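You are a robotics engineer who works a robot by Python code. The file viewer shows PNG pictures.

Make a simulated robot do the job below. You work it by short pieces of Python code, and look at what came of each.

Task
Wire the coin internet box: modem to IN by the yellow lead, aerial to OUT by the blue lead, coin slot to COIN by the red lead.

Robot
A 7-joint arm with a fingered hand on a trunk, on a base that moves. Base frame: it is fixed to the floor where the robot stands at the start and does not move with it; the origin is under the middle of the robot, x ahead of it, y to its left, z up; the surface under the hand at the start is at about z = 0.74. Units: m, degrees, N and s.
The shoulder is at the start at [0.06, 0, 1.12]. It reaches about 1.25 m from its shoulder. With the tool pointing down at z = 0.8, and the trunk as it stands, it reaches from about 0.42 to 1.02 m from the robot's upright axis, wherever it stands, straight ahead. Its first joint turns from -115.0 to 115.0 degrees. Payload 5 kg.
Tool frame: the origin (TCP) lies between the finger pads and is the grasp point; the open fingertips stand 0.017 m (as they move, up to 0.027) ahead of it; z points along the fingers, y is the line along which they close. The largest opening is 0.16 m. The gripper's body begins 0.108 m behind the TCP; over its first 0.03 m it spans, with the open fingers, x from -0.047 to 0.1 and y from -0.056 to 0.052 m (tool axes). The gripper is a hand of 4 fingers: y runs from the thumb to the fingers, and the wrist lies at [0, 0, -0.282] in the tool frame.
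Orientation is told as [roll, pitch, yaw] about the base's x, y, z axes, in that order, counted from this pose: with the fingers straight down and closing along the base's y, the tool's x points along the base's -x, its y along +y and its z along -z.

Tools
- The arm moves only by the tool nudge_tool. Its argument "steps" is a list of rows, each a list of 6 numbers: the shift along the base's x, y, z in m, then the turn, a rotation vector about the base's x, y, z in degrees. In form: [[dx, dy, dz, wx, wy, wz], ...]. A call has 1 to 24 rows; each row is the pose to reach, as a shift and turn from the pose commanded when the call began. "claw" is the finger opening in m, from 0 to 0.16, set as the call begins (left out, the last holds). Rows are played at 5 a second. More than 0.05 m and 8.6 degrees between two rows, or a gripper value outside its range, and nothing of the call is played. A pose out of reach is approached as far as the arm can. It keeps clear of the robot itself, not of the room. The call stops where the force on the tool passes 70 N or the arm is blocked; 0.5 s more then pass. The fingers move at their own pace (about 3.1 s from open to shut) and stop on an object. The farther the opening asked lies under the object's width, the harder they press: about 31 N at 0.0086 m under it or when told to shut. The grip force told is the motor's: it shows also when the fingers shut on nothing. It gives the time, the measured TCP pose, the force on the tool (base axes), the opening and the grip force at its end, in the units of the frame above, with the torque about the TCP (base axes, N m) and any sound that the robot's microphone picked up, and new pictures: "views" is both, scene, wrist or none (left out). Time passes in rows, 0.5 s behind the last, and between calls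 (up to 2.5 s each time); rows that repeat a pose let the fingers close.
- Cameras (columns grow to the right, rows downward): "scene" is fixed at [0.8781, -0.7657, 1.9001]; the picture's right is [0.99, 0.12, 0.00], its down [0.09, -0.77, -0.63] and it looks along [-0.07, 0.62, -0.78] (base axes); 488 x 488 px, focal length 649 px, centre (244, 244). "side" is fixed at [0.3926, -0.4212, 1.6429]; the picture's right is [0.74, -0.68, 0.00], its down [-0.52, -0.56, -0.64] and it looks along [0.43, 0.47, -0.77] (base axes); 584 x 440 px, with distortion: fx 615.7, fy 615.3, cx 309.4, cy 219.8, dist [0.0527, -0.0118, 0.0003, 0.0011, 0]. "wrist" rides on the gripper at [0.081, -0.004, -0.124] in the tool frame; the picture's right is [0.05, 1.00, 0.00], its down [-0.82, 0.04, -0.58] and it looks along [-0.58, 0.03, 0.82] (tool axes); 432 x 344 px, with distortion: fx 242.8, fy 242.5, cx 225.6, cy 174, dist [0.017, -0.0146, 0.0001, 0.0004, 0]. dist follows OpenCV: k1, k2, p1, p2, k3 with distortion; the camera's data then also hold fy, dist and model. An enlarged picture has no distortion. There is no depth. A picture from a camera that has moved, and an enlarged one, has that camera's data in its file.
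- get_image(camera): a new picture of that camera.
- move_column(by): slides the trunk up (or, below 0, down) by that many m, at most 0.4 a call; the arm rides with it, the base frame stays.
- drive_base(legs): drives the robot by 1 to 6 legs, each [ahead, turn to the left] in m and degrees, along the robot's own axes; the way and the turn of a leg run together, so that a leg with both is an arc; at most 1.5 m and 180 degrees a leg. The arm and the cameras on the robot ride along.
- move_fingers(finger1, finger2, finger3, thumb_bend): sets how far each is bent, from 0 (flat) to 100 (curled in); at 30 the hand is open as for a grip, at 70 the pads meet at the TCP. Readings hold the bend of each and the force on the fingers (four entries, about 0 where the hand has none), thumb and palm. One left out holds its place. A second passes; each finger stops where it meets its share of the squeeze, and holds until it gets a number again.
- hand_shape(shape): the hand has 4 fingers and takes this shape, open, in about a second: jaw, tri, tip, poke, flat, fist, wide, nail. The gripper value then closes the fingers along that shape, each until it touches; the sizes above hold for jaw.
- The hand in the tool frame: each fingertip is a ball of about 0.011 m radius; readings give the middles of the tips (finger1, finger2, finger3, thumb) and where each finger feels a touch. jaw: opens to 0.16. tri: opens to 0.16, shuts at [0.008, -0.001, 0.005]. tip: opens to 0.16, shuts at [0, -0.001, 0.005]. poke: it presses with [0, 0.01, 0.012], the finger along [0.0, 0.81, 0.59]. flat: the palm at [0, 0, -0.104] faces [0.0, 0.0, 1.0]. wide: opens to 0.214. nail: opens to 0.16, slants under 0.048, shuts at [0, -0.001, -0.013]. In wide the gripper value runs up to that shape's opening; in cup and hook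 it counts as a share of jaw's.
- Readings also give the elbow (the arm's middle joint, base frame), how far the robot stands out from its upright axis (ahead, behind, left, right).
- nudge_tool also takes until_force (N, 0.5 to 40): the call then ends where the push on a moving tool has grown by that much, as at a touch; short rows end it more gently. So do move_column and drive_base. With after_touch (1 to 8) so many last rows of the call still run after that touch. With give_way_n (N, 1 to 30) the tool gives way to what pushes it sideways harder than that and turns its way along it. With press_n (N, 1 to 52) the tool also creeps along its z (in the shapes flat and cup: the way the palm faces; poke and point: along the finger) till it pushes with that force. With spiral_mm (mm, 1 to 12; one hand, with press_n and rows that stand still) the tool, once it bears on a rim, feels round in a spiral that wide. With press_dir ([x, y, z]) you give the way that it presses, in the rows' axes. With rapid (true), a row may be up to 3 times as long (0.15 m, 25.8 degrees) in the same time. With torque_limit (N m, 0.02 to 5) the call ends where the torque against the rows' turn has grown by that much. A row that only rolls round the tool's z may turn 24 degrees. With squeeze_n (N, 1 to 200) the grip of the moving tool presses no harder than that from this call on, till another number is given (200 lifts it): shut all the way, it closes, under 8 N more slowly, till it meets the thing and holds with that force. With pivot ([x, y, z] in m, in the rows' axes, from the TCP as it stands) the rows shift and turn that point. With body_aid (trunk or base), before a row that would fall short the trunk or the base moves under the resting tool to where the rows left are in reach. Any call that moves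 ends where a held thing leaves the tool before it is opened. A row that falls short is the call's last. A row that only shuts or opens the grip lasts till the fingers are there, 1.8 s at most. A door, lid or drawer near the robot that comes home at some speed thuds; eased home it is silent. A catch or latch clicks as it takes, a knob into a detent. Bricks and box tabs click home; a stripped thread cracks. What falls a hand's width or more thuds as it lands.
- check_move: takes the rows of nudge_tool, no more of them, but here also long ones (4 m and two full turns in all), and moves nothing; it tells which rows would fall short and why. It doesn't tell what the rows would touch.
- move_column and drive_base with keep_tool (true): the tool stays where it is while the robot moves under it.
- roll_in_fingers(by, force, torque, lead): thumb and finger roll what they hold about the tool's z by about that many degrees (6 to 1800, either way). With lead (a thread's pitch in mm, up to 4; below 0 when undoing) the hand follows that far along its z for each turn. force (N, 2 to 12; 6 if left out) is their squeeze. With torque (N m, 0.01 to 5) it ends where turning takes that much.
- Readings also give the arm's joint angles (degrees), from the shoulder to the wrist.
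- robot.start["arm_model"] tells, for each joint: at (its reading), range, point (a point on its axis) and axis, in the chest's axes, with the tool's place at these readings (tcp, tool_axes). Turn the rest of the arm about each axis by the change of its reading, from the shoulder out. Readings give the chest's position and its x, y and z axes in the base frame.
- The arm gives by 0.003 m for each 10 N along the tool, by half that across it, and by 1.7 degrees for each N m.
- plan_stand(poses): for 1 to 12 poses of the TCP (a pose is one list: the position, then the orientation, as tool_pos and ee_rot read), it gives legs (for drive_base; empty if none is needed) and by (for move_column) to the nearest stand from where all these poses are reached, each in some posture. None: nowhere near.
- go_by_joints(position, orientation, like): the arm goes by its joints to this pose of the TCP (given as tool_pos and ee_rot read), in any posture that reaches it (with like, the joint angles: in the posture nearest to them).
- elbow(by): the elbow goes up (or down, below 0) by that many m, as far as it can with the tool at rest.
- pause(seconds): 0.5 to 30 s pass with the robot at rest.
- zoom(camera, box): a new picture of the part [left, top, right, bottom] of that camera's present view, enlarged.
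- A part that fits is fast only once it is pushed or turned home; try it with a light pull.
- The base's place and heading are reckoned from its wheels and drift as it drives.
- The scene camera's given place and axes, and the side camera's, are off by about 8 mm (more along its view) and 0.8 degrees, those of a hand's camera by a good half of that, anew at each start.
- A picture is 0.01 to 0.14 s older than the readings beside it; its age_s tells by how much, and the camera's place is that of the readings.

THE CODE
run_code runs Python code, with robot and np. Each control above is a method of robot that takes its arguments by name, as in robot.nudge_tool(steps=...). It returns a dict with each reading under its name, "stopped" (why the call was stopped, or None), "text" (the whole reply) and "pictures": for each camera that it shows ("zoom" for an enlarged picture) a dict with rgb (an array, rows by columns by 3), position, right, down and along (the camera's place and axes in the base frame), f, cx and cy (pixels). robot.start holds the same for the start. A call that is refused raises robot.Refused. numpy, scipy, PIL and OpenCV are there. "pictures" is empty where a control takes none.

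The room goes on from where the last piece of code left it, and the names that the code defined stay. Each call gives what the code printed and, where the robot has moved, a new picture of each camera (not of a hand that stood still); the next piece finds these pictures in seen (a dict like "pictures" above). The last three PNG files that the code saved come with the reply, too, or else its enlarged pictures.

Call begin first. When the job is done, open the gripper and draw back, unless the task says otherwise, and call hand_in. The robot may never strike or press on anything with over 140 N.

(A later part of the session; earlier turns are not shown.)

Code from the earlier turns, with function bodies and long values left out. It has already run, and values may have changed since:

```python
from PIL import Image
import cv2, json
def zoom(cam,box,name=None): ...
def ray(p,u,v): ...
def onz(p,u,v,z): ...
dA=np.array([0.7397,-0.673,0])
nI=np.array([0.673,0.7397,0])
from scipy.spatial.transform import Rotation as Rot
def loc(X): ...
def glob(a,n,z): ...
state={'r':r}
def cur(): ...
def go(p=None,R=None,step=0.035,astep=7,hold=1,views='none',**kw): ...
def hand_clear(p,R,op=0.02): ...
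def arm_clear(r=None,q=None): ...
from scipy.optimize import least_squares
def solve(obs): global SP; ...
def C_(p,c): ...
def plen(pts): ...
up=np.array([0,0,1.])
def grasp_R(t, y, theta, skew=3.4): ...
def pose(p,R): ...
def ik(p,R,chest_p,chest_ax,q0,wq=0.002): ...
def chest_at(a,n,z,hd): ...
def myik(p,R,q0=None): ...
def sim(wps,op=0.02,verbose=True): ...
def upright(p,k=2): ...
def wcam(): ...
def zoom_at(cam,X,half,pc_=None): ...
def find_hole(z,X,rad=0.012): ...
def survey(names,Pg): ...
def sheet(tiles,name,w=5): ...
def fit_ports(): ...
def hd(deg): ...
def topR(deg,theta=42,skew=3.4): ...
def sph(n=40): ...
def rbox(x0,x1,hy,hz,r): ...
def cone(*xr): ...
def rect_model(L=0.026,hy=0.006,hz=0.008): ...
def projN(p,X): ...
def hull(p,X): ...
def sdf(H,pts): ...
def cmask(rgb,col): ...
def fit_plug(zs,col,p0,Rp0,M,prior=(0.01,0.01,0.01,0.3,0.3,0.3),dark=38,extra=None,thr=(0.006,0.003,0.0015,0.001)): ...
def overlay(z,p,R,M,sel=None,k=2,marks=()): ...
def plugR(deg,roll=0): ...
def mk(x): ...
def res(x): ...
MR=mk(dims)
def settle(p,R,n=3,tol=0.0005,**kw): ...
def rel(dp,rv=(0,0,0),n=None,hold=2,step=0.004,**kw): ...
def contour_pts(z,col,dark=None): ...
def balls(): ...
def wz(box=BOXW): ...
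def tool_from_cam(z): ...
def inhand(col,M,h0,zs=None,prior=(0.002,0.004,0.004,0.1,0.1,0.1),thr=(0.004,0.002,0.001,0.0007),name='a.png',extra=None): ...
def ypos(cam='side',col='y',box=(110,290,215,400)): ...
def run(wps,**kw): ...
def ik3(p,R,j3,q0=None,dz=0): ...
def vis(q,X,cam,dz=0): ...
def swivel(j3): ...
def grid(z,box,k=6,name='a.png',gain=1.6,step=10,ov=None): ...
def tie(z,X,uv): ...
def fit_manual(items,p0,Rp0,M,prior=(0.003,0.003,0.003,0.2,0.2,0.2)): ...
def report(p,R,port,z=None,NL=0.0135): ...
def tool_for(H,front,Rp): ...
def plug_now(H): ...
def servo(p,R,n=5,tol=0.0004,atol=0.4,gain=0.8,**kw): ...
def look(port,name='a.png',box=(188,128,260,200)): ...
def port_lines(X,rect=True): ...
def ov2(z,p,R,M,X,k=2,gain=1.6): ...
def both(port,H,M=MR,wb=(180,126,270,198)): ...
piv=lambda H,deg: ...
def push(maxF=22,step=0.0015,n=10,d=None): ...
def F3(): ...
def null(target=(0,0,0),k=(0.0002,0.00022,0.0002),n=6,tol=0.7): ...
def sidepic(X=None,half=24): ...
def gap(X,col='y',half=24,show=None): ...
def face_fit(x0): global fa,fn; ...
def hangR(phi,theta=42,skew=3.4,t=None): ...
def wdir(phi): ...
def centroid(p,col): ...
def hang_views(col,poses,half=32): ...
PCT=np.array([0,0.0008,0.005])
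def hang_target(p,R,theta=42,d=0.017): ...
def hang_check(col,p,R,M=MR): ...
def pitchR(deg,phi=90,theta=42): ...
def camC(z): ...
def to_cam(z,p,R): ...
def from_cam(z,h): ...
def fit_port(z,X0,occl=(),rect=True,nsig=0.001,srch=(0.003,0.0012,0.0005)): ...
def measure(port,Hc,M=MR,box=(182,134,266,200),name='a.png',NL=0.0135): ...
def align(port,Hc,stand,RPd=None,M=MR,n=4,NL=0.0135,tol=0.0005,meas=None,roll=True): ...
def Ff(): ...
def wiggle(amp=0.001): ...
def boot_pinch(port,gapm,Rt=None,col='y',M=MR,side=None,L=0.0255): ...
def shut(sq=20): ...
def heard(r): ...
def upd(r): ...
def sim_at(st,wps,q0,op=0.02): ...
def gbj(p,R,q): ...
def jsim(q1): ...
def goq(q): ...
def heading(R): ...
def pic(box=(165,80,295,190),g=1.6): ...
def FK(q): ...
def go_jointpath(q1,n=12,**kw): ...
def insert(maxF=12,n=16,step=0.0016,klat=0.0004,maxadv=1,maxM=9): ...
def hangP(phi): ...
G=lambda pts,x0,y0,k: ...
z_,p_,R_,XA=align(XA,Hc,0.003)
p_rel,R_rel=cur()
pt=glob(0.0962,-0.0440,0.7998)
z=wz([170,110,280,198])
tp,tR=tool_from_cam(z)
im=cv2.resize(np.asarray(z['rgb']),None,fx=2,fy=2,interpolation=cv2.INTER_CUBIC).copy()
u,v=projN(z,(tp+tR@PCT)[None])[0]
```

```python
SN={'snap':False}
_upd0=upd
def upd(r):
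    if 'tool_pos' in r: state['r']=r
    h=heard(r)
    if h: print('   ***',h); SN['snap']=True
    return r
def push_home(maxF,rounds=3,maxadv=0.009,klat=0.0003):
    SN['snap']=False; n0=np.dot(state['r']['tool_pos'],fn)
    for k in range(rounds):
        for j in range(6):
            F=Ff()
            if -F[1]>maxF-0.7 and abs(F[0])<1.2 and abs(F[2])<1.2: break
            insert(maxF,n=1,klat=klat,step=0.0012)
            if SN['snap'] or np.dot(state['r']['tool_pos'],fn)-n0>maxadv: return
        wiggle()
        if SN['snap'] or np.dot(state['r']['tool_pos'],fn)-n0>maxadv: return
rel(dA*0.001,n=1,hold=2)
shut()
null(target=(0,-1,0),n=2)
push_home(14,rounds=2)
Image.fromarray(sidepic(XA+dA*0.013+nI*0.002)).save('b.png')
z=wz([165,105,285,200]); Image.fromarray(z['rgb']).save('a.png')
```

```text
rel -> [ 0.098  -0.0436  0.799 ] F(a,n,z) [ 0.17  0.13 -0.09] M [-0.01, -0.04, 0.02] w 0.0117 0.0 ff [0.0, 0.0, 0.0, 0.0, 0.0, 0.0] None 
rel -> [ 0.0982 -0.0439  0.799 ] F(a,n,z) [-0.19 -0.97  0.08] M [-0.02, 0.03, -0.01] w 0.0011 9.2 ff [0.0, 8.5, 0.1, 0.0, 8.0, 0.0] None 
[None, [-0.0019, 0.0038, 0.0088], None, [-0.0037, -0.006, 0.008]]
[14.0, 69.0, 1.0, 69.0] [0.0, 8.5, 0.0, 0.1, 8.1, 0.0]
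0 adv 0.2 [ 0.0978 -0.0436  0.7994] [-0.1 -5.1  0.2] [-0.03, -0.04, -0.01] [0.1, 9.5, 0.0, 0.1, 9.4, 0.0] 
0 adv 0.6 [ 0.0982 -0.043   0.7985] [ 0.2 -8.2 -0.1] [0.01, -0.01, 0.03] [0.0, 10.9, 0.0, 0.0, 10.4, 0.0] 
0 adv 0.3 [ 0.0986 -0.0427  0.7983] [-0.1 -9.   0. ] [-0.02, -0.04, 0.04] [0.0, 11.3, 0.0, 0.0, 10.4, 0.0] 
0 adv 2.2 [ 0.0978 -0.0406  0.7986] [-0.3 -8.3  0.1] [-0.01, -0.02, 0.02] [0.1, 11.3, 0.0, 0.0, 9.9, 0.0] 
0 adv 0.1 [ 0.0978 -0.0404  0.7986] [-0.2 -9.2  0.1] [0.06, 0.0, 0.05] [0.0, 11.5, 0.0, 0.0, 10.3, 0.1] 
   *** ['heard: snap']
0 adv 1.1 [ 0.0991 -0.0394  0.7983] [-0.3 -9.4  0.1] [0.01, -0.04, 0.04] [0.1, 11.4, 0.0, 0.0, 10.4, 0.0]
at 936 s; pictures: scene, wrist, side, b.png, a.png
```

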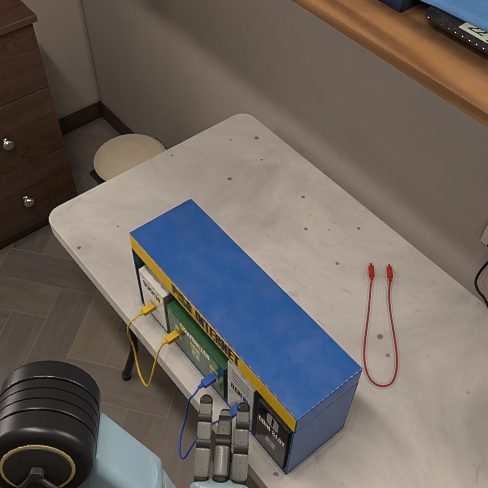

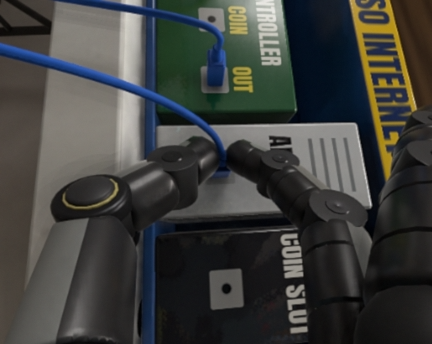

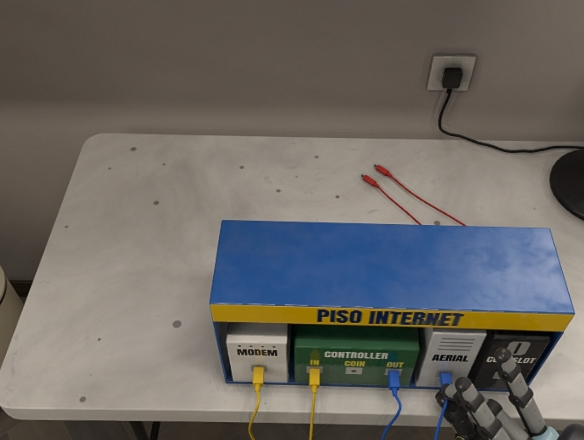

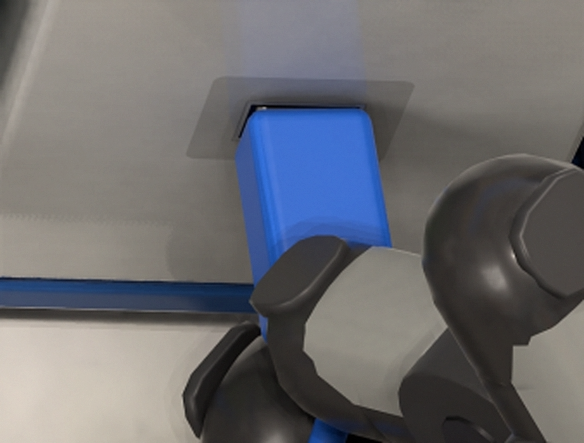

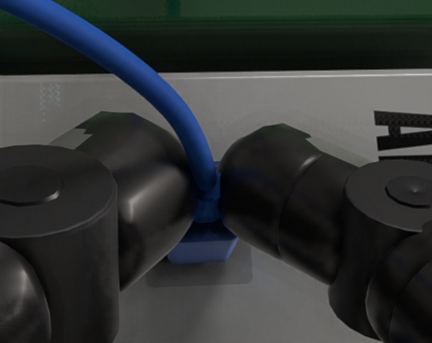

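```python
insert(13,n=5,maxadv=0.003,step=0.001,klat=0.0002)
Image.fromarray(sidepic(XA+dA*0.013+nI*0.002)).save('a.png')
rel(-fn*0.0025,n=3,hold=3)
null(target=(0,-1.5,0),n=4)
rel([0,0,0],n=1,hold=6,claw=0.02)
rel(dA*0.05-nI*0.035,step=0.005,hold=3)
Image.fromarray(sidepic(XA+dA*0.013+nI*0.002)).save('b.png')
```

```text
0 adv 0.5 [ 0.0992 -0.0389  0.7984] [ -0.5 -11.3   0.1] [0.0, 0.04, 0.07] [0.1, 12.1, 0.0, 0.0, 11.3, 0.1] 
1 adv 0.5 [ 0.0992 -0.0389  0.798 ] [ -0.9 -10.5   1.5] [0.04, 0.01, 0.04] [0.1, 12.6, 0.0, 0.0, 9.9, 0.0] 
2 adv 1.0 [ 0.0984 -0.0383  0.7986] [ -0.4 -11.8   0.4] [-0.01, 0.01, 0.05] [0.1, 12.5, 0.0, 0.0, 11.4, 0.0] 
3 adv 1.2 [ 0.0984 -0.0382  0.7988] [ -1.6 -14.5   0.1] [-0.02, 0.02, 0.07] [0.0, 13.2, 0.1, 0.1, 12.5, 0.0] 
4 adv 1.2 [ 0.0982 -0.0382  0.7988] [ -0.5 -12.5   0. ] [0.0, 0.03, 0.07] [0.1, 12.4, 0.0, 0.0, 12.0, 0.0] 
rel -> [ 0.0963 -0.0392  0.7988] F(a,n,z) [ 0.54 -3.95 -0.45] M [0.01, 0.04, 0.01] w 0.1125 9.4 ff [0.0, 9.7, 0.1, 0.0, 9.1, 0.0] None 
rel -> [ 0.0963 -0.0392  0.7988] F(a,n,z) [ 0.15 -3.67 -0.28] M [-0.02, -0.01, 0.0] w 0.1126 9.2 ff [0.0, 9.5, 0.0, 0.0, 9.1, 0.1] None 
rel -> [ 0.0963 -0.0392  0.7988] F(a,n,z) [ 0.45 -3.6   0.32] M [-0.03, -0.01, 0.02] w 0.1128 9.4 ff [0.1, 9.6, 0.1, 0.1, 9.0, 0.1] None 
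rel -> [ 0.0961 -0.0394  0.7988] F(a,n,z) [ 0.54 -2.62 -0.12] M [0.01, 0.02, -0.02] w 0.1129 8.6 ff [0.0, 8.8, 0.0, 0.1, 8.0, 0.1] None 
rel -> [ 0.0961 -0.0394  0.7987] F(a,n,z) [ 0.29 -0.97  0.45] M [0.0, 0.04, -0.01] w 0.1129 8.1 ff [0.0, 9.0, 0.0, 0.0, 7.8, 0.1] None 
rel -> [ 0.0961 -0.0392  0.7987] F(a,n,z) [ 0.1  -0.18 -0.07] M [0.01, 0.02, 0.01] w 0.0198 0.0 ff [0.0, 0.0, 0.0, 0.1, 0.1, 0.0] None 
rel -> [ 0.142  -0.0702  0.7988] F(a,n,z) [-0.52 -0.61 -0.4 ] M [0.0, 0.02, 0.0] w 0.0197 0.0 ff [0.0, 0.1, 0.0, 0.0, 0.1, 0.0] None
at 954 s; pictures: scene, wrist, side, a.png, b.png
```

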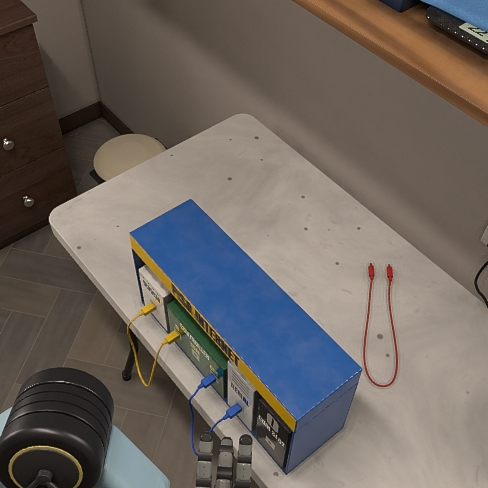

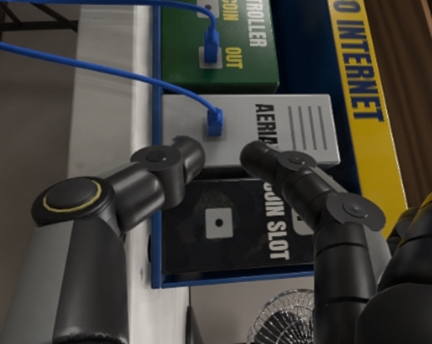

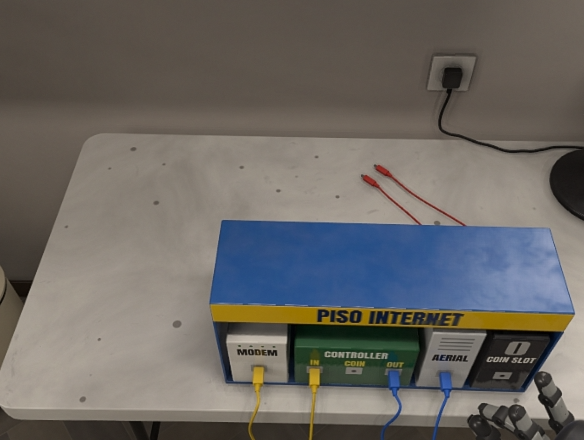

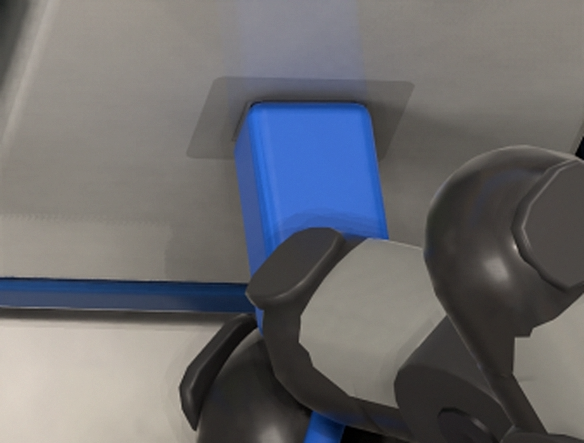

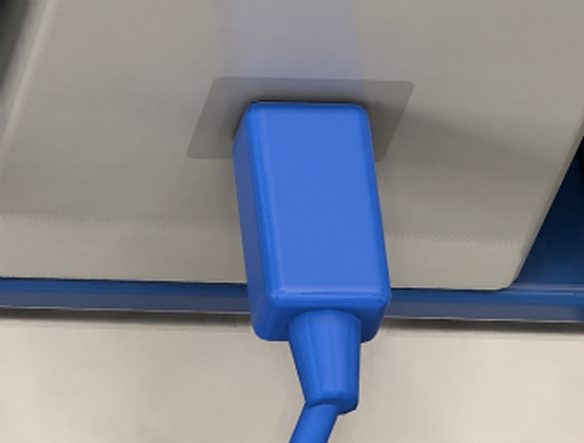

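```python
print({k:(v.shape if hasattr(v,'shape') else v) for k,v in MR.items()})
print([ (j['range']) for j in robot.start['arm_model']['joints']] if 'joints' in robot.start['arm_model'] else robot.start['arm_model'])
z1=zoom('side',[352,155,402,195]); z2=zoom('scene',[360,252,402,294])
Image.fromarray(np.asarray(z1['rgb'])).save('a.png'); Image.fromarray(np.asarray(z2['rgb'])).save('b.png')
```

```text
{'body': (480, 3), 'boot': (64, 3), 'nose': (12, 3), 'L': ()}
{'at': [-6.98, 13.13, 35.27, 111.53, -8.92, 58.01, -43.72], 'range': [[-112.0, 112.0], [-18.0, 155.0], [-147.0, 147.0], [2.0, 147.0], [-164.0, 164.0], [-115.0, 115.0], [-172.0, 172.0]], 'point': [[0.0599, -0.0002, -0.0999], [0.0599, -0.0002, 0.0001], [0.0937, 0.0039, 0.1459], [0.2035, 0.0424, 0.4782], [0.3104, 0.1446, 0.4363], [0.4941, 0.3366, 0.2703], [0.4941, 0.3366, 0.2003]], 'axis': [[0.0001, 0.0002, -1.0], [-0.1215, 0.9926, 0.0002], [0.2254, 0.0274, 0.9739], [-0.6574, 0.742, 0.1313], [0.5861, 0.613, -0.5298], [-0.7229, 0.691, -0.0002], [0.0002, -0.0001, -1.0]], 'slides': [False, False, False, False, False, False, False], 'tcp': [0.4941, 0.3366, -0.0114], 'tool_axes': [[-1.0, -0.0002, -0.0002], [-0.0002, 1.0, -0.0001], [0.0002, -0.0001, -1.0]]}
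at 954 s; pictures: a.png, b.png
```

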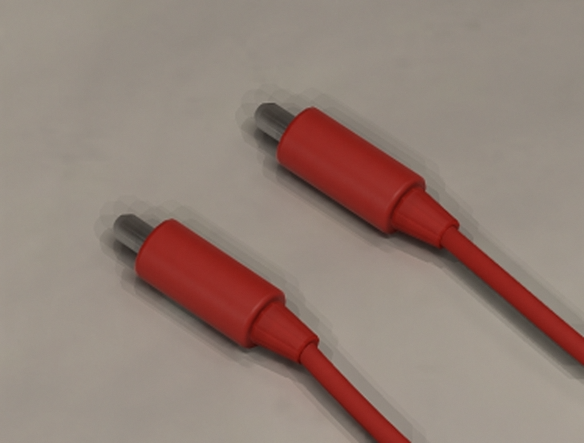

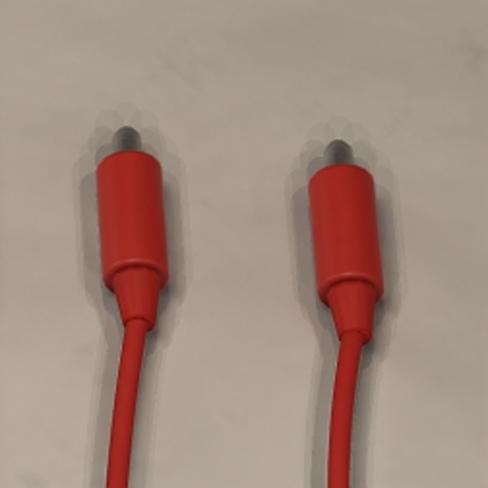

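```python
z1=C_(z1,'side'); z2=C_(z2,'scene')
zc=0.7455
def P1(u,v): return onz(z1,u,v,zc)
def P2(u,v): return onz(z2,u,v,zc)
for nm,f,pts in(('side1',P1,[(121,222),(157,247),(266,323),(311,354)]),('side2',P1,[(262,111),(298,135),(407,209),(451,237)]),('scene1',P2,[(126,133),(129,172),(136,281),(140,324)]),('scene2',P2,[(338,146),(341,185),(350,293),(354,335)])):
    Q=[f(*p) for p in pts]; print(nm,np.round([loc(q) for q in Q],4),np.round([np.linalg.norm(Q[i+1]-Q[i])*1000 for i in range(3)],1))
print('dia',np.linalg.norm(P2(99,225)-P2(165,222))*1000,'pin',np.linalg.norm(P2(112,145)-P2(141,145))*1000,'bootbase',np.linalg.norm(P2(113,280)-P2(160,278))*1000,'bootend',np.linalg.norm(P2(123,320)-P2(156,320))*1000)
```

```text
side1 [[0.0198 0.4608 0.7455]
 [0.026  0.4546 0.7455]
 [0.0445 0.4358 0.7455]
 [0.052  0.4282 0.7455]] [ 8.8 26.4 10.7]
side2 [[0.0477 0.4894 0.7455]
 [0.0539 0.4832 0.7455]
 [0.0724 0.4643 0.7455]
 [0.0799 0.4573 0.7455]] [ 8.8 26.4 10.2]
scene1 [[0.0211 0.4623 0.7455]
 [0.0278 0.4559 0.7455]
 [0.046  0.438  0.7455]
 [0.0532 0.4312 0.7455]] [ 9.3 25.5  9.9]
scene2 [[0.0491 0.4911 0.7455]
 [0.0556 0.4846 0.7455]
 [0.0735 0.4668 0.7455]
 [0.0805 0.4601 0.7455]] [ 9.2 25.2  9.6]
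dia 12.596511386600506 pin 5.5292141035388696 bootbase 8.912853765594386 bootend 6.179533563462006
at 954 s; pictures: none, as the robot has not moved
```

```python
MC={'body':cone((0,0.0054),(-0.0009,0.00625),(-0.0248,0.00625),(-0.0257,0.0054)),'boot':cone((-0.0257,0.0045),(-0.0357,0.0031)),'nose':cone((0,0.00275),(0.0085,0.00275),(0.0102,0.0015)),'L':0.0257}
RED1=glob(0.036-0.016,0.446-0.01,0.745)
for zt in (0.87,1.0,1.1):
    print('trunk',zt)
    wps=[(glob(0.02,0.1,1.10),topR(135,0,0)),(glob(0.02,0.36,0.95),topR(135,0,0)),(RED1+up*0.1,topR(135,0,0)),(RED1+up*0.01,topR(135,0,0)),(RED1+up*0.1,topR(135,0,0)),(glob(0.12,0.33,1.02),topR(135,0,0)),(glob(0.33,0.1,1.02),topR(135,0,0)),(glob(0.38,-0.0,0.95),topR(135,0,0))]
    sim_at((-0.068,-0.437,zt,56.5),wps,[0,40,0,90,0,50,0])
```

```text
trunk 0.87
start [  20.   -2.   -0.   96.   -0.   86. -146.] 0.0 {'box': 0.305, 'table': 0.292, 'wall': 0.455, 'shelf': 0.095, 'fan': 0.313, 'sidecam': 0.179}
to [0.02 0.36 0.95] err 0.0 hand shelf 0.011 arm shelf -0.004 qmin [  16.    2.   -0.   72.   -0.   78. -146.] qmax [  20.   30.   -0.   94.   -0.   84. -142.]
to [0.02  0.436 0.845] err 0.0 hand table 0.088 arm shelf 0.073 qmin [  16.   32.   -0.   64.   -0.   74. -142.] qmax [  16.   42.   -0.   71.   -0.   77. -142.]
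to [0.02  0.436 0.755] err 0.0 hand table -0.002 arm box 0.09 qmin [  16.   43.   -0.   67.   -0.   65. -142.] qmax [  16.   45.   -0.   70.   -0.   71. -142.]
to [0.02  0.436 0.845] err 0.0 hand table 0.028 arm box 0.105 qmin [  16.   42.   -0.   64.   -0.   68. -142.] qmax [  16.   44.   -0.   68.   -0.   74. -142.]
to [0.12 0.33 1.02] err 0.0 hand shelf 0.008 arm shelf -0.007 qmin [  17.   28.   -0.   66.   -0.   75. -151.] qmax [  24.   39.   -0.   67.   -0.   86. -143.]
to [0.33 0.1  1.02] err 0.0 hand shelf 0.008 arm shelf -0.007 qmin [  27.   15.   -0.   70.   -4.   80. -172.] qmax [  61.   25.   15.   86.   -0.   84. -153.]
to [ 0.38 -0.    0.95] err 0.0 hand box 0.018 arm shelf 0.135 qmin [  73.   15.   26.   89.  -15.   72. -172.] qmax [ 102.   18.   53.   98.   -7.   77. -172.]
trunk 1.0
start [  20.   -0.   -0.  110.   -0.   70. -146.] 0.0 {'box': 0.311, 'table': 0.357, 'wall': 0.455, 'shelf': 0.095, 'fan': 0.313, 'sidecam': 0.054}
to [0.02 0.36 0.95] err 0.0 hand shelf 0.011 arm shelf -0.004 qmin [  16.    4.   -0.   82.   -0.   64. -146.] qmax [  20.   33.   -0.  108.   -0.   68. -142.]
to [0.02  0.436 0.845] err 0.0 hand table 0.088 arm shelf 0.036 qmin [  16.   37.   -0.   72.   -0.   61. -142.] qmax [  16.   47.   -0.   80.   -0.   63. -142.]
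to [0.02  0.436 0.755] err 0.0 hand table -0.002 arm shelf 0.096 qmin [  16.   49.   -0.   73.   -0.   54. -142.] qmax [  16.   52.   -0.   74.   -0.   59. -142.]
to [0.02  0.436 0.845] err 0.0 hand table 0.028 arm shelf 0.079 qmin [  16.   47.   -0.   72.   -0.   56. -142.] qmax [  16.   50.   -0.   73.   -0.   61. -142.]
to [0.12 0.33 1.02] err 0.0 hand shelf 0.008 arm shelf -0.022 qmin [  17.   30.   -0.   74.   -0.   62. -151.] qmax [  24.   44.    0.   79.   -0.   71. -143.]
to [0.33 0.1  1.02] err 0.0 hand shelf 0.008 arm shelf -0.02 qmin [  27.   18.    0.   83.   -4.   64. -172.] qmax [  58.   27.   12.   98.   -0.   69. -153.]
to [ 0.38 -0.    0.95] err 0.0 hand box 0.018 arm shelf 0.135 qmin [  67.   18.   19.  101.  -15.   56. -172.] qmax [  89.   21.   37.  108.   -7.   62. -172.]
trunk 1.1
start [  20.    4.    0.  119.   -0.   57. -146.] 0.0 {'box': 0.33, 'table': 0.425, 'wall': 0.455, 'shelf': 0.095, 'fan': 0.313, 'sidecam': 0.007}
to [0.02 0.36 0.95] err 0.0 hand shelf 0.011 arm shelf -0.005 qmin [  16.    8.    0.   87.   -0.   53. -146.] qmax [  20.   38.    0.  116.   -0.   56. -142.]
to [0.02  0.436 0.845] err 0.0 hand table 0.088 arm shelf 0.01 qmin [  16.   42.    0.   74.   -0.   53. -142.] qmax [  16.   53.    0.   84.   -0.   54. -142.]
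to [0.02  0.436 0.755] err 0.0 hand table -0.002 arm shelf 0.058 qmin [  16.   55.    0.   73.   -0.   47. -142.] qmax [  16.   59.    0.   74.   -0.   51. -142.]
to [0.02  0.436 0.845] err 0.0 hand table 0.028 arm shelf 0.043 qmin [  16.   53.    0.   74.   -0.   49. -142.] qmax [  16.   57.    0.   74.   -0.   53. -142.]
to [0.12 0.33 1.02] err 0.0 hand shelf 0.008 arm shelf -0.039 qmin [  17.   34.    0.   77.   -0.   54. -151.] qmax [  24.   49.    0.   86.   -0.   60. -143.]
to [0.33 0.1  1.02] err 0.0 hand shelf 0.008 arm shelf -0.029 qmin [  27.   23.    0.   90.   -4.   53. -172.] qmax [  56.   32.    8.  104.   -0.   59. -153.]
to [ 0.38 -0.    0.95] err 0.0 hand box 0.018 arm shelf 0.135 qmin [  62.   23.   13.  107.  -15.   45. -172.] qmax [  79.   26.   25.  112.   -7.   51. -172.]
at 954 s; pictures: none, as the robot has not moved
```

```python
def simq(qs,n=12,op=0.02):
    q0=np.array(state['r']['joint angles'],float)
    for q1 in qs:
        hc={};ac={};mx=0;mr=0;tp_,Rp_=FK(q0)
        for s in np.linspace(0,1,n+1)[1:]:
            q=q0*(1-s)+np.array(q1)*s; t,R=FK(q); mx=max(mx,np.linalg.norm(t-tp_)); mr=max(mr,Rot.from_matrix(R@Rp_.T).magnitude()*57.3); tp_,Rp_=t,R
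            for d,c in((hc,hand_clear(t,R,op)),(ac,arm_clear(q=q))):
                for k,v in c.items(): d[k]=min(d.get(k,9),v)
        kh=min(hc,key=hc.get); ka=min(ac,key=ac.get); print('q->',np.round(q1),np.round(loc(t),3),'hand',kh,hc[kh],'arm',ka,ac[ka],'step',round(mx,3),round(mr,1)); q0=np.array(q1,float)
print(state['r']['joint angles'],loc(state['r']['tool_pos']))
W=[(glob(0.14,-0.12,0.90),topR(90,45,0)@Rot.from_euler('z',0,degrees=True).as_matrix())]
def rollR(roll,theta=44): return Rot.from_rotvec(fn*np.radians(roll)).as_matrix()@grasp_R(fn,up,theta,0)
for rr in(-90,90): print(rr,np.round(rollR(rr)[:,2]@np.c_[dA,nI,up],2))
W=[(glob(0.14,-0.11,0.87),rollR(-30)),(glob(0.12,-0.10,0.97),rollR(-90)),(glob(0.10,-0.08,1.06),rollR(-90))]
sim(W)
for th in (45,25,0):
    q,e=ik3(glob(0.10,-0.10,1.08),topR(90,th,0),0,[20,20,0,110,0,10 if th>30 else 40,-110]); print(th,np.round(q),e)
```

```text
[27.1, 49.0, -29.5, 118.8, -76.9, -115.4, 20.7] [ 0.142  -0.0702  0.7988]
-90 [-0.01  0.69 -0.72]
90 [-0.01  0.69  0.72]
to [ 0.14 -0.11  0.87] err 0.0 hand table 0.049 arm table 0.177 qmin [  27.   22.  -30.  121.  -95. -107.   14.] qmax [ 28.  42. -30. 126. -82. -80.  18.]
to [ 0.12 -0.1   0.97] err 0.0 hand box 0.078 arm sidecam 0.235 qmin [  -1.   -8.  -30.  126. -148.  -72.   13.] qmax [ 24.  16. -29. 127. -98. -21.  43.]
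to [ 0.1  -0.08  1.06] err 0.0 hand box 0.078 arm sidecam 0.261 qmin [  -5.  -10.  -29.  118. -164.  -30.   52.] qmax [   1.   -9.  -23.  124. -157.  -23.   62.]
45 [  28.  -12.   -0.  118.   25.   33. -126.] 2.3019067905813642e-06
25 [  25.   -4.   -0.  104.    8.   57. -109.] 2.1152402976906701e-07
0 [  22.    9.   -0.   85.   -0.   86. -103.] 1.7112360043756435e-07
at 954 s; pictures: none, as the robot has not moved
```

```python
qa,e=myik(glob(0.13,-0.11,0.88),rollR(-20)); print(np.round(qa),e)
qb=[30,15,-20,125,-60,-55,-15]
qc=[28,-5,-5,122,-20,0,-70]
qd=[25,-4,0,104,8,57,-109]
simq([qa,qb,qc,qd],n=16)
```

```text
[ 27.  24. -30. 126. -92. -88.  18.] 3.025793864615369e-07
q-> [ 27.  24. -30. 126. -92. -88.  18.] [ 0.13 -0.11  0.88] hand table 0.033 arm table 0.156 step 0.006 1.7
q-> [ 30  15 -20 125 -60 -55 -15] [ 0.261 -0.009  0.957] hand box -0.01 arm box 0.222 step 0.013 3.6
q-> [ 28  -5  -5 122 -20   0 -70] [ 0.25  -0.049  1.071] hand box 0.001 arm box 0.219 step 0.013 3.8
q-> [  25   -4    0  104    8   57 -109] [ 0.1   -0.103  1.075] hand box 0.06 arm sidecam 0.217 step 0.017 3.7
at 954 s; pictures: none, as the robot has not moved
```

```python
def q_for(p,j3,j5,j6,j7,q0=None):
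    q0=np.array(state['r']['joint angles'] if q0 is None else q0,float)
    f=lambda x: FK([x[0],x[1],j3,x[2],j5,j6,j7])[0]-p
    s=least_squares(f,q0[[0,1,3]],bounds=([-110,-16,5],[110,150,145])); 
    return np.array([s.x[0],s.x[1],j3,s.x[2],j5,j6,j7]),np.linalg.norm(s.fun)
QS=[];q=None
for p,j in[(glob(0.14,-0.12,0.87),(-27,-75,-95,15)),(glob(0.14,-0.14,0.93),(-20,-55,-60,-10)),(glob(0.13,-0.14,0.98),(-12,-30,-25,-45)),(glob(0.12,-0.13,1.02),(-5,-10,15,-80)),(glob(0.10,-0.10,1.08),(0,8,57,-109))]:
    q,e=q_for(p,*j,q0=q); QS.append(q); print(np.round(q),round(e,4))
simq(QS,n=12)
```

```text
[ 31.  28. -27. 136. -75. -95.  15.] 0.0
[ 27.   5. -20. 145. -55. -60. -10.] 0.0259
[ 19. -12. -12. 145. -30. -25. -45.] 0.0131
[ 18. -15.  -5. 131. -10.  15. -80.] 0.0
[  25.   -4.    0.  103.    8.   57. -109.] 0.0
q-> [ 31.  28. -27. 136. -75. -95.  15.] [ 0.14 -0.12  0.87] hand table 0.035 arm table 0.163 step 0.008 1.8
q-> [ 27.   5. -20. 145. -55. -60. -10.] [ 0.148 -0.116  0.933] hand box 0.085 arm sidecam 0.239 step 0.007 3.6
q-> [ 19. -12. -12. 145. -30. -25. -45.] [ 0.134 -0.128  0.983] hand box 0.087 arm sidecam 0.249 step 0.006 3.2
q-> [ 18. -15.  -5. 131. -10.  15. -80.] [ 0.12 -0.13  1.02] hand box 0.092 arm sidecam 0.295 step 0.008 2.8
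q-> [  25.   -4.    0.  103.    8.   57. -109.] [ 0.1  -0.1   1.08] hand box 0.098 arm sidecam 0.215 step 0.009 2.9
at 954 s; pictures: none, as the robot has not moved
```

```python
QS=[];q=None
for p,j in[(glob(0.17,-0.11,0.87),(-24,-75,-95,15)),(glob(0.22,-0.11,0.93),(-18,-55,-60,-10)),(glob(0.25,-0.10,0.98),(-10,-30,-25,-45)),(glob(0.25,-0.09,1.02),(-4,-10,15,-80)),(glob(0.15,-0.08,1.07),(0,8,50,-109))]:
    q,e=q_for(p,*j,q0=q); QS.append(q); print(np.round(q),round(e,4))
simq(QS,n=12)
for q in QS[:2]:
    r=go_jointpath(q,n=12)
    if r['stopped'] or np.abs(np.array(r['joint angles'])-q).max()>25: print('dev'); break
```

```text
[ 35.  29. -24. 133. -75. -95.  15.] 0.0
[ 34.   8. -18. 141. -55. -60. -10.] 0.0
[ 30.  -3. -10. 137. -30. -25. -45.] 0.0
[ 29.  -5.  -4. 121. -10.  15. -80.] 0.0
[  29.   -2.    0.  104.    8.   50. -109.] 0.0
q-> [ 35.  29. -24. 133. -75. -95.  15.] [ 0.17 -0.11  0.87] hand table 0.034 arm table 0.162 step 0.008 1.8
q-> [ 34.   8. -18. 141. -55. -60. -10.] [ 0.22 -0.11  0.93] hand box 0.076 arm sidecam 0.246 step 0.008 3.8
q-> [ 30.  -3. -10. 137. -30. -25. -45.] [ 0.25 -0.1   0.98] hand box 0.058 arm sidecam 0.246 step 0.008 3.4
q-> [ 29.  -5.  -4. 121. -10.  15. -80.] [ 0.25 -0.09  1.02] hand box 0.041 arm sidecam 0.266 step 0.007 2.8
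q-> [  29.   -2.    0.  104.    8.   50. -109.] [ 0.15 -0.08  1.07] hand box 0.056 arm sidecam 0.225 step 0.013 3.0
end [ 0.17 -0.11  0.87] {'box': 0.092, 'table': 0.11, 'wall': 0.715, 'shelf': 0.509, 'fan': 0.425, 'sidecam': 0.687}
None [26.2, 31.7, -34.3, 132.6, -72.9, -100.3, 16.6] [ 0.1691 -0.1091  0.8681] [0.0, 0.0, 0.0, 0.0, 0.1, 0.0]
end [ 0.2201 -0.1099  0.9297] {'box': 0.087, 'table': 0.172, 'wall': 0.71, 'shelf': 0.468, 'fan': 0.409, 'sidecam': 0.647}
None [11.7, 9.8, -42.3, 141.0, -55.6, -63.3, -7.1] [ 0.2207 -0.1095  0.931 ] [0.1, 0.1, 0.0, 0.0, 0.0, 0.0]
at 960 s; pictures: scene, wrist, side
```

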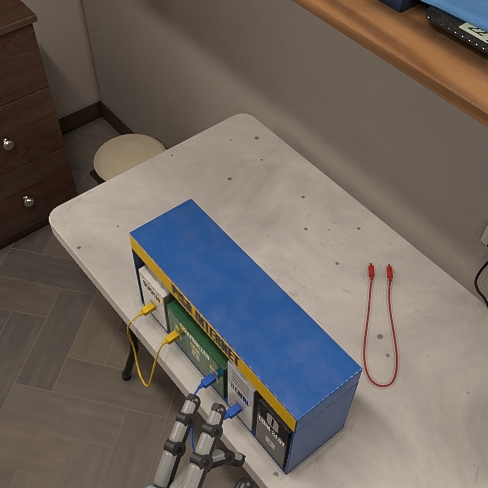

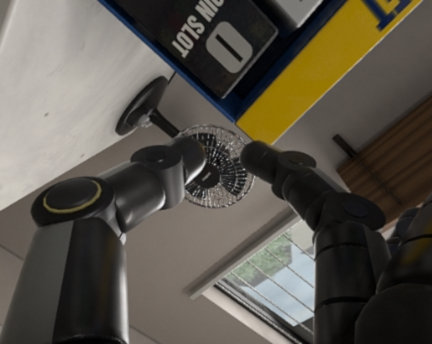

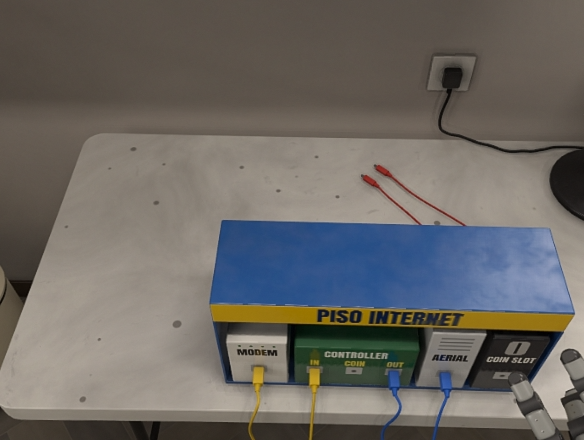

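```python
j3=state['r']['joint angles'][2]
QS=[];q=None
for p,j in[(glob(0.25,-0.10,0.98),(j3,-30,-25,-45)),(glob(0.25,-0.09,1.02),(j3,-10,20,-80)),(glob(0.15,-0.08,1.07),(j3+15,8,50,-109))]:
    q,e=q_for(p,*j,q0=q); QS.append(q); print(np.round(q),round(e,4))
simq(QS,n=12)
r=go_jointpath(QS[0],n=12)
```

```text
[ -2.  -4. -42. 137. -30. -25. -45.] 0.0
[-10.  -6. -42. 119. -10.  20. -80.] 0.0
[   1.   -3.  -27.  104.    8.   50. -109.] 0.0
q-> [ -2.  -4. -42. 137. -30. -25. -45.] [ 0.25 -0.1   0.98] hand box 0.061 arm sidecam 0.233 step 0.009 3.4
q-> [-10.  -6. -42. 119. -10.  20. -80.] [ 0.25 -0.09  1.02] hand box 0.042 arm sidecam 0.275 step 0.008 2.9
q-> [   1.   -3.  -27.  104.    8.   50. -109.] [ 0.15 -0.08  1.07] hand box 0.062 arm sidecam 0.229 step 0.012 2.7
end [ 0.25 -0.1   0.98] {'box': 0.061, 'table': 0.226, 'wall': 0.665, 'shelf': 0.425, 'fan': 0.383, 'sidecam': 0.537}
None [2.5, -4.0, -37.6, 137.2, -30.4, -25.3, -43.8] [ 0.2493 -0.1003  0.9789] [0.0, 0.1, 0.0, 0.0, 0.0, 0.1]
at 963 s; pictures: scene, wrist, side
```

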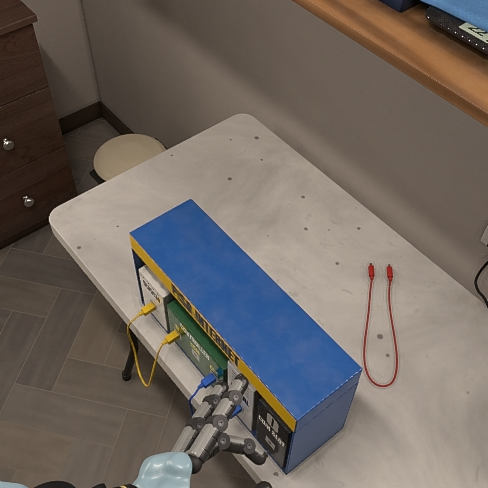

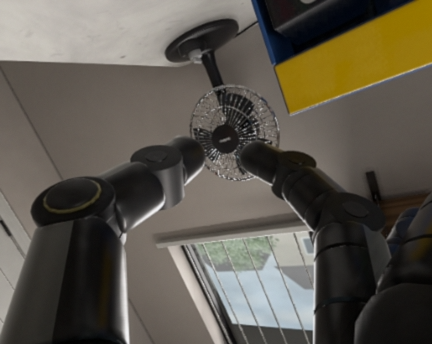

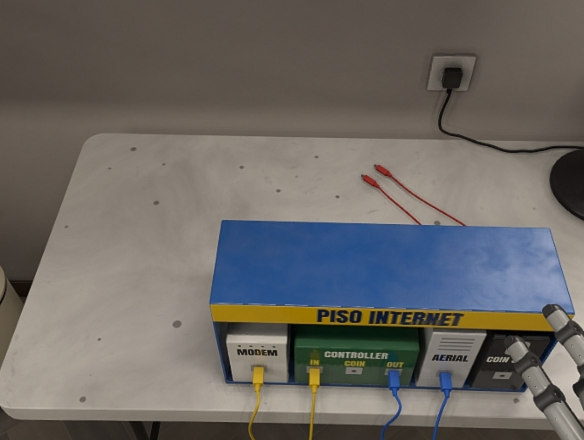

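```python
wf=C_(wcam(),'wrist')
o,d=ray(wf,226,137); 
for s in (0.55,0.6,0.65,0.7): print(s,loc(o+d*s),'R',46/243*s)
print('base',loc(onz(wf,203,40,0.75)))
r=go_jointpath(QS[1],n=10)
if abs(r['joint angles'][5]-20)<12: r=go_jointpath(QS[2],n=12)
print(arm_clear())
```

```text
0.55 [0.426  0.2658 0.9935] R 0.10411522633744857
0.6 [0.4487 0.3103 0.9969] R 0.11358024691358024
0.65 [0.4714 0.3547 1.0002] R 0.12304526748971194
0.7 [0.4941 0.3991 1.0036] R 0.1325102880658436
base [0.4599 0.4072 0.75  ]
end [ 0.25   -0.0898  1.0199] {'box': 0.059, 'table': 0.262, 'wall': 0.635, 'shelf': 0.407, 'fan': 0.363, 'sidecam': 0.423}
None [-22.2, -7.7, -52.8, 119.2, -18.3, 20.3, -72.7] [ 0.2507 -0.091   1.0192] [0.1, 0.1, 0.1, 0.1, 0.0, 0.0]
end [ 0.15   -0.08    1.0701] {'box': 0.104, 'table': 0.315, 'wall': 0.66, 'shelf': 0.389, 'fan': 0.4, 'sidecam': 0.345}
None [-27.8, -3.9, -54.4, 104.2, 4.6, 49.8, -106.3] [ 0.1509 -0.0788  1.0702] [0.0, 0.0, 0.0, 0.0, 0.1, 0.1]
{'box': 0.337, 'table': 0.535, 'wall': 0.772, 'shelf': 0.414, 'fan': 0.485, 'sidecam': 0.235}
at 968 s; pictures: scene, wrist, side
```

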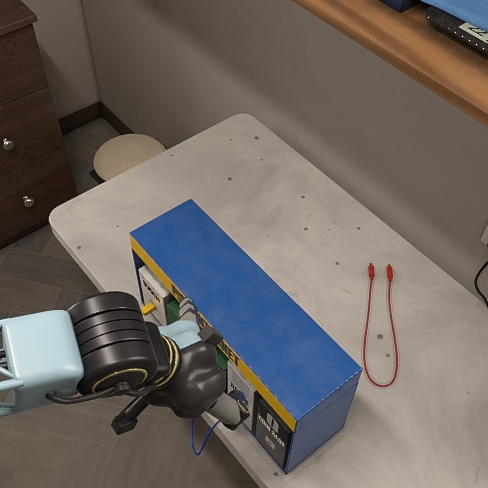

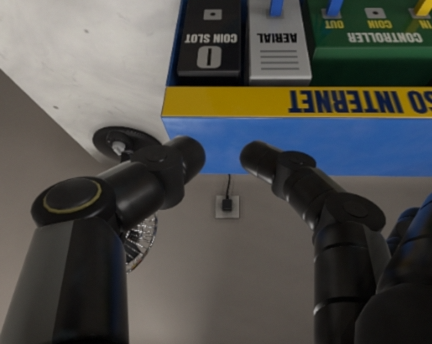

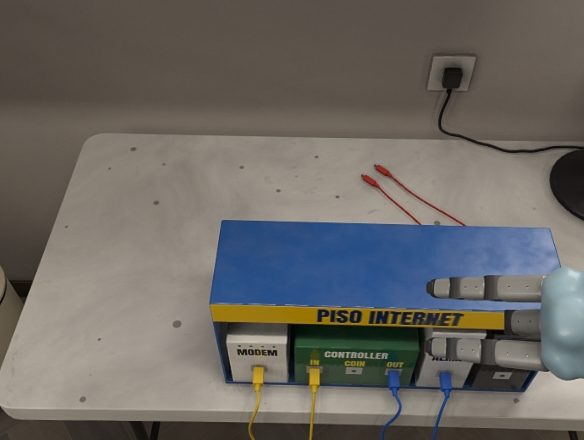

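```python
r=go(glob(0.06,-0.07,1.08),topR(100,28,0),step=0.02,astep=4)
r=upd(robot.hand_shape(shape='nail')); print(r['fingertips'],r['bend'])
for c in (0.03,0.023,0.012):
    r=rel([0,0,0],n=1,hold=9,claw=c,squeeze_n=20); print(c,r['grip_width'],r['fingertips'],r['bend'])
    if c==0.023:
        w=wcam(); Image.fromarray(np.asarray(w['rgb'])).resize((864,688)).save('a.png')
        z=zoom_at('scene',np.array(r['tool_pos']),70); Image.fromarray(np.asarray(z['rgb'])).save('b.png')
print(r['joint angles'],arm_clear())
```

```text
[[0.0308, 0.1253, -0.0154], [0.0007, 0.0882, 0.0059], [-0.0302, 0.1254, -0.0159], [0.0003, -0.0877, 0.0063]] [2.0, 31.0, 0.0, 32.0]
rel -> [ 0.0586 -0.07    1.0804] F(a,n,z) [ 0.03 -0.12  0.01] M [-0.01, -0.02, 0.0] w 0.0307 0.0 ff [0.0, 0.1, 0.0, 0.0, 0.1, 0.1] None 
0.03 0.0307 [[0.0298, 0.1247, -0.0134], [-0.0004, 0.0239, -0.0127], [-0.0302, 0.1254, -0.0159], [0.0001, -0.0281, -0.0136]] [1.0, 68.0, 1.0, 53.0]
rel -> [ 0.0586 -0.07    1.0804] F(a,n,z) [ 0.2  -0.07  0.01] M [0.0, -0.01, -0.02] w 0.0231 0.1 ff [0.1, 0.0, 0.0, 0.0, 0.0, 0.0] None 
0.023 0.0231 [[0.0297, 0.121, -0.013], [0.0003, 0.0223, -0.0123], [-0.0296, 0.1247, -0.014], [0.0002, -0.0246, -0.0132]] [3.0, 70.0, 2.0, 55.0]
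rel -> [ 0.0586 -0.07    1.0804] F(a,n,z) [0.13 0.11 0.08] M [0.01, -0.03, -0.01] w 0.012 0.0 ff [0.1, 0.0, 0.1, 0.0, 0.0, 0.1] None 
0.012 0.012 [[0.0299, 0.1205, -0.0101], [0.0001, 0.017, -0.012], [-0.0302, 0.1211, -0.011], [0.0003, -0.0185, -0.0137]] [5.0, 72.0, 4.0, 58.0]
[-25.8, -3.7, -45.6, 103.1, 8.9, 53.6, -115.3] {'box': 0.339, 'table': 0.543, 'wall': 0.755, 'shelf': 0.396, 'fan': 0.494, 'sidecam': 0.219}
at 981 s; pictures: scene, wrist, side, a.png, b.png
```

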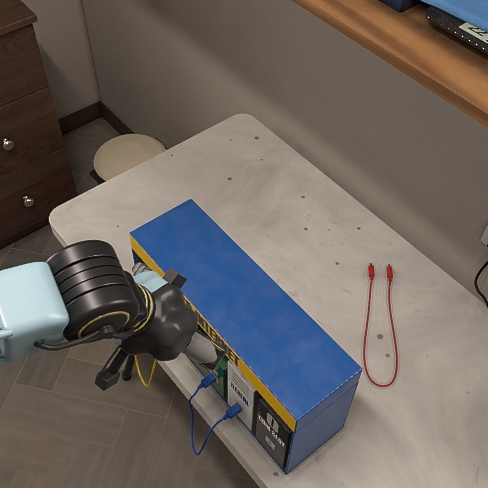

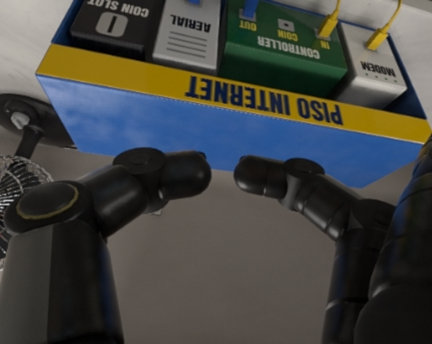

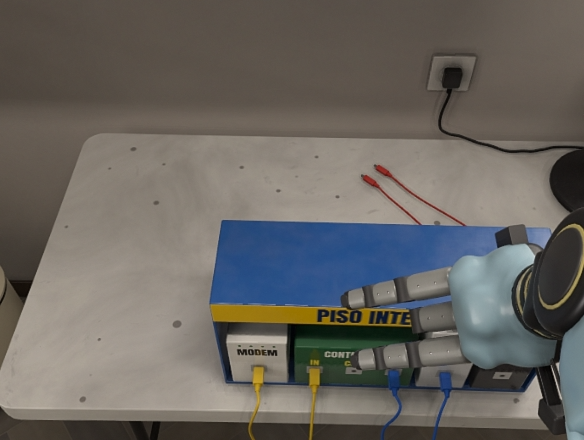

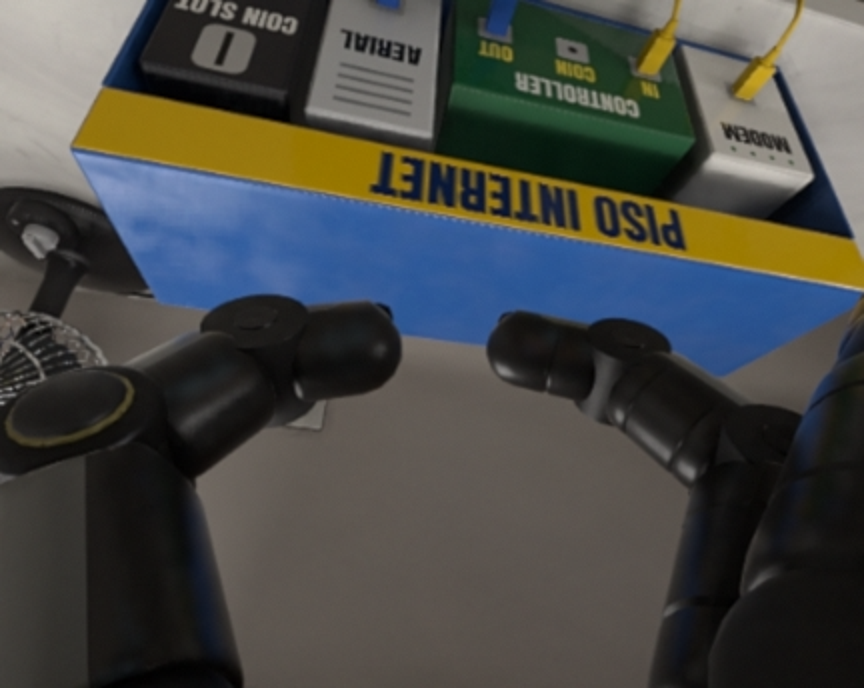

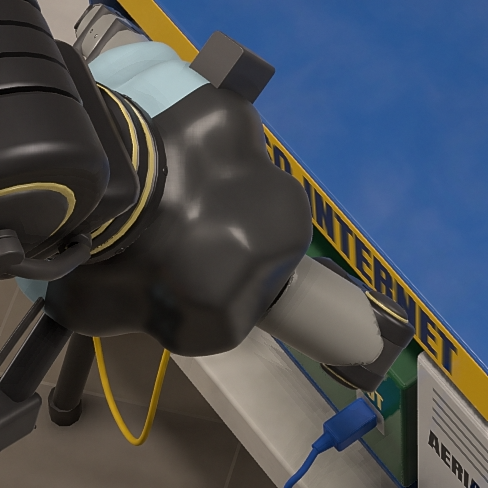

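```python
r=upd(robot.hand_shape(shape='tip')); r=rel([0,0,0],n=1,hold=9,claw=0.03)
q=state['r']['joint angles']
p0,Ra=cur(); ride=0.3*np.array([np.cos(np.radians(56.5)),np.sin(np.radians(56.5)),0])
wps=[(p0+ride,Ra),(glob(0.02,0.32,0.98),topR(115,28,0)),(glob(0.02,0.40,0.88),topR(135,10,0)),(RED1+up*0.07,topR(135,0,0)),(RED1+up*0.02,topR(135,0,0))]
sim_at((-0.068,-0.437,0.87,56.5),wps,[15,-3,-5,103,9,54,-115])
print(state['r']['text'])
```

```text
rel -> [ 0.0586 -0.07    1.0803] F(a,n,z) [-0.02  0.09  0.05] M [-0.03, 0.03, -0.02] w 0.0298 0.1 ff [0.1, 0.0, 0.1, 0.1, 0.1, 0.0] None 
start [  17.   -2.   -5.  102.   13.   54. -119.] 0.0 {'box': 0.289, 'table': 0.292, 'wall': 0.459, 'shelf': 0.102, 'fan': 0.294, 'sidecam': 0.179}
to [0.02 0.32 0.98] err 0.0 hand box 0.065 arm shelf 0.072 qmin [  18.    1.   -5.   98.   16.   50. -143.] qmax [  19.   13.   -5.  102.   25.   53. -125.]
to [0.02 0.4  0.88] err 0.0 hand box 0.08 arm shelf 0.083 qmin [  16.   17.   -5.   77.   12.   54. -150.] qmax [  19.   33.   -5.   93.   22.   66. -145.]
to [0.02  0.436 0.815] err 0.0 hand table 0.058 arm box 0.11 qmin [  13.   38.   -5.   67.    4.   68. -147.] qmax [  14.   43.   -5.   72.    8.   71. -144.]
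to [0.02  0.436 0.765] err 0.0 hand table 0.008 arm box 0.095 qmin [  13.   44.   -5.   68.    4.   66. -144.] qmax [  13.   45.   -5.   69.    4.   68. -144.]
t: 986.0
tool_pos: [0.7379, -0.2857, 1.0803]
ee_rot: [-0.1, -28.0, 57.8]
contact_force: [0.4, 0.1, 0.2]
mean force: [0.04, 0.08, 0.05]
moment: [-0.03, 0.03, -0.02]
grip_width: 0.0298
gripper_force: 0.1
shape: tip
bend: [2.0, 62.0, 3.0, 63.0]
finger forces: [0.1, 0.0, 0.1, 0.1, 0.1, 0.0]
fingertips: [[0.0308, 0.1233, -0.0126], [-0.0004, 0.0263, 0.0055], [-0.0297, 0.1216, -0.0129], [-0.0001, -0.028, 0.0036]]
joint angles: [-25.8, -3.7, -45.6, 103.1, 8.9, 53.6, -115.3]
elbow: [0.298, -0.6766, 1.3681]
joints allow a turn about the tool's z of: [290.0, -20.0]
trunk travel left (down, up): [-0.224, 0.766]
robot x, y, heading: [0.2325, -0.7212, 56.5]
stands out: [0.673, 0.31, 0.35, 0.35]
chest position: [0.2357, -0.7188, 0.8691]
chest axes: [[0.5523, 0.8336, 0.0], [-0.8336, 0.5523, 0.0], [0.0, 0.0, 1.0]]
at 986 s; pictures: scene, wrist, side
```

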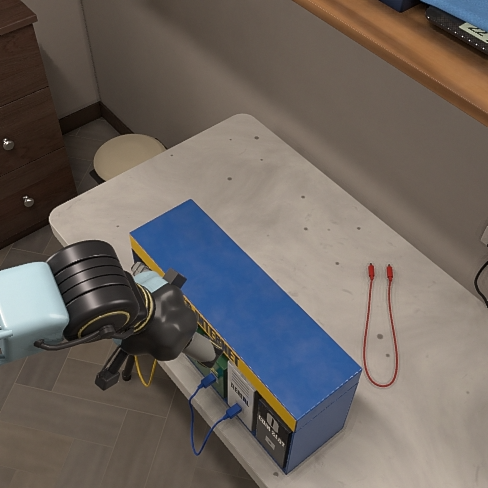

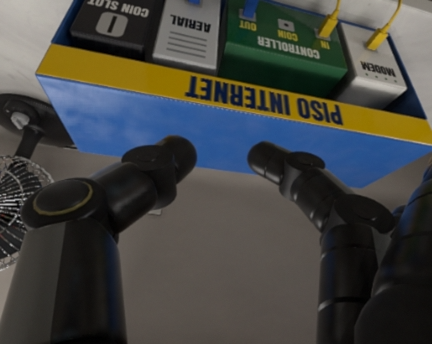

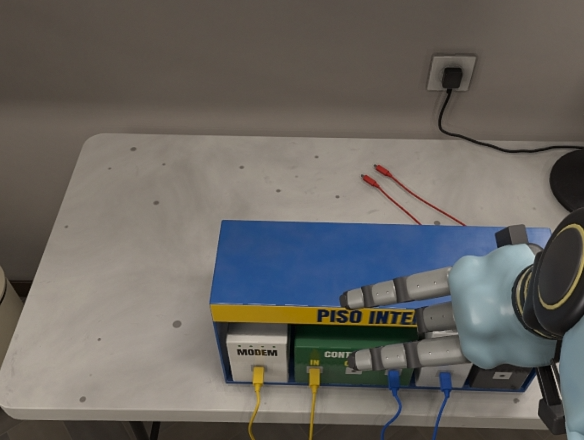

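```python
r=upd(robot.drive_base(legs=[[0.3,0]])); print(r['stopped'],r['robot x, y, heading'],loc(r['tool_pos']),arm_clear())
r=run(wps[1:4],step=0.02,astep=4)
w=wcam(); Image.fromarray(np.asarray(w['rgb'])).resize((864,688)).save('a.png')
```

```text
None [0.4021, -0.4695, 56.7] [0.011  0.2252 1.0799] {'box': 0.288, 'table': 0.289, 'wall': 0.46, 'shelf': 0.103, 'fan': 0.297, 'sidecam': 0.181}
at [0.02  0.321 0.979] err 0.0011 0.2 [-12.5, 15.9, -44.1, 98.2, 37.8, 54.9, -152.6] shelf 0.08 [0.1, 0.1, -0.3] 0.0
at [0.02  0.399 0.88 ] err 0.0016 0.1 [-5.1, 37.1, -39.7, 77.3, 33.6, 71.1, -164.2] shelf 0.111 [0.3, 0.3, 0.1] 0.1
at [0.019 0.436 0.816] err 0.0013 0.2 [-5.2, 47.6, -40.3, 67.3, 29.8, 75.0, -159.2] box 0.086 [0.3, -0.7, 0.5] 0.0
at 994 s; pictures: scene, wrist, side, a.png
```

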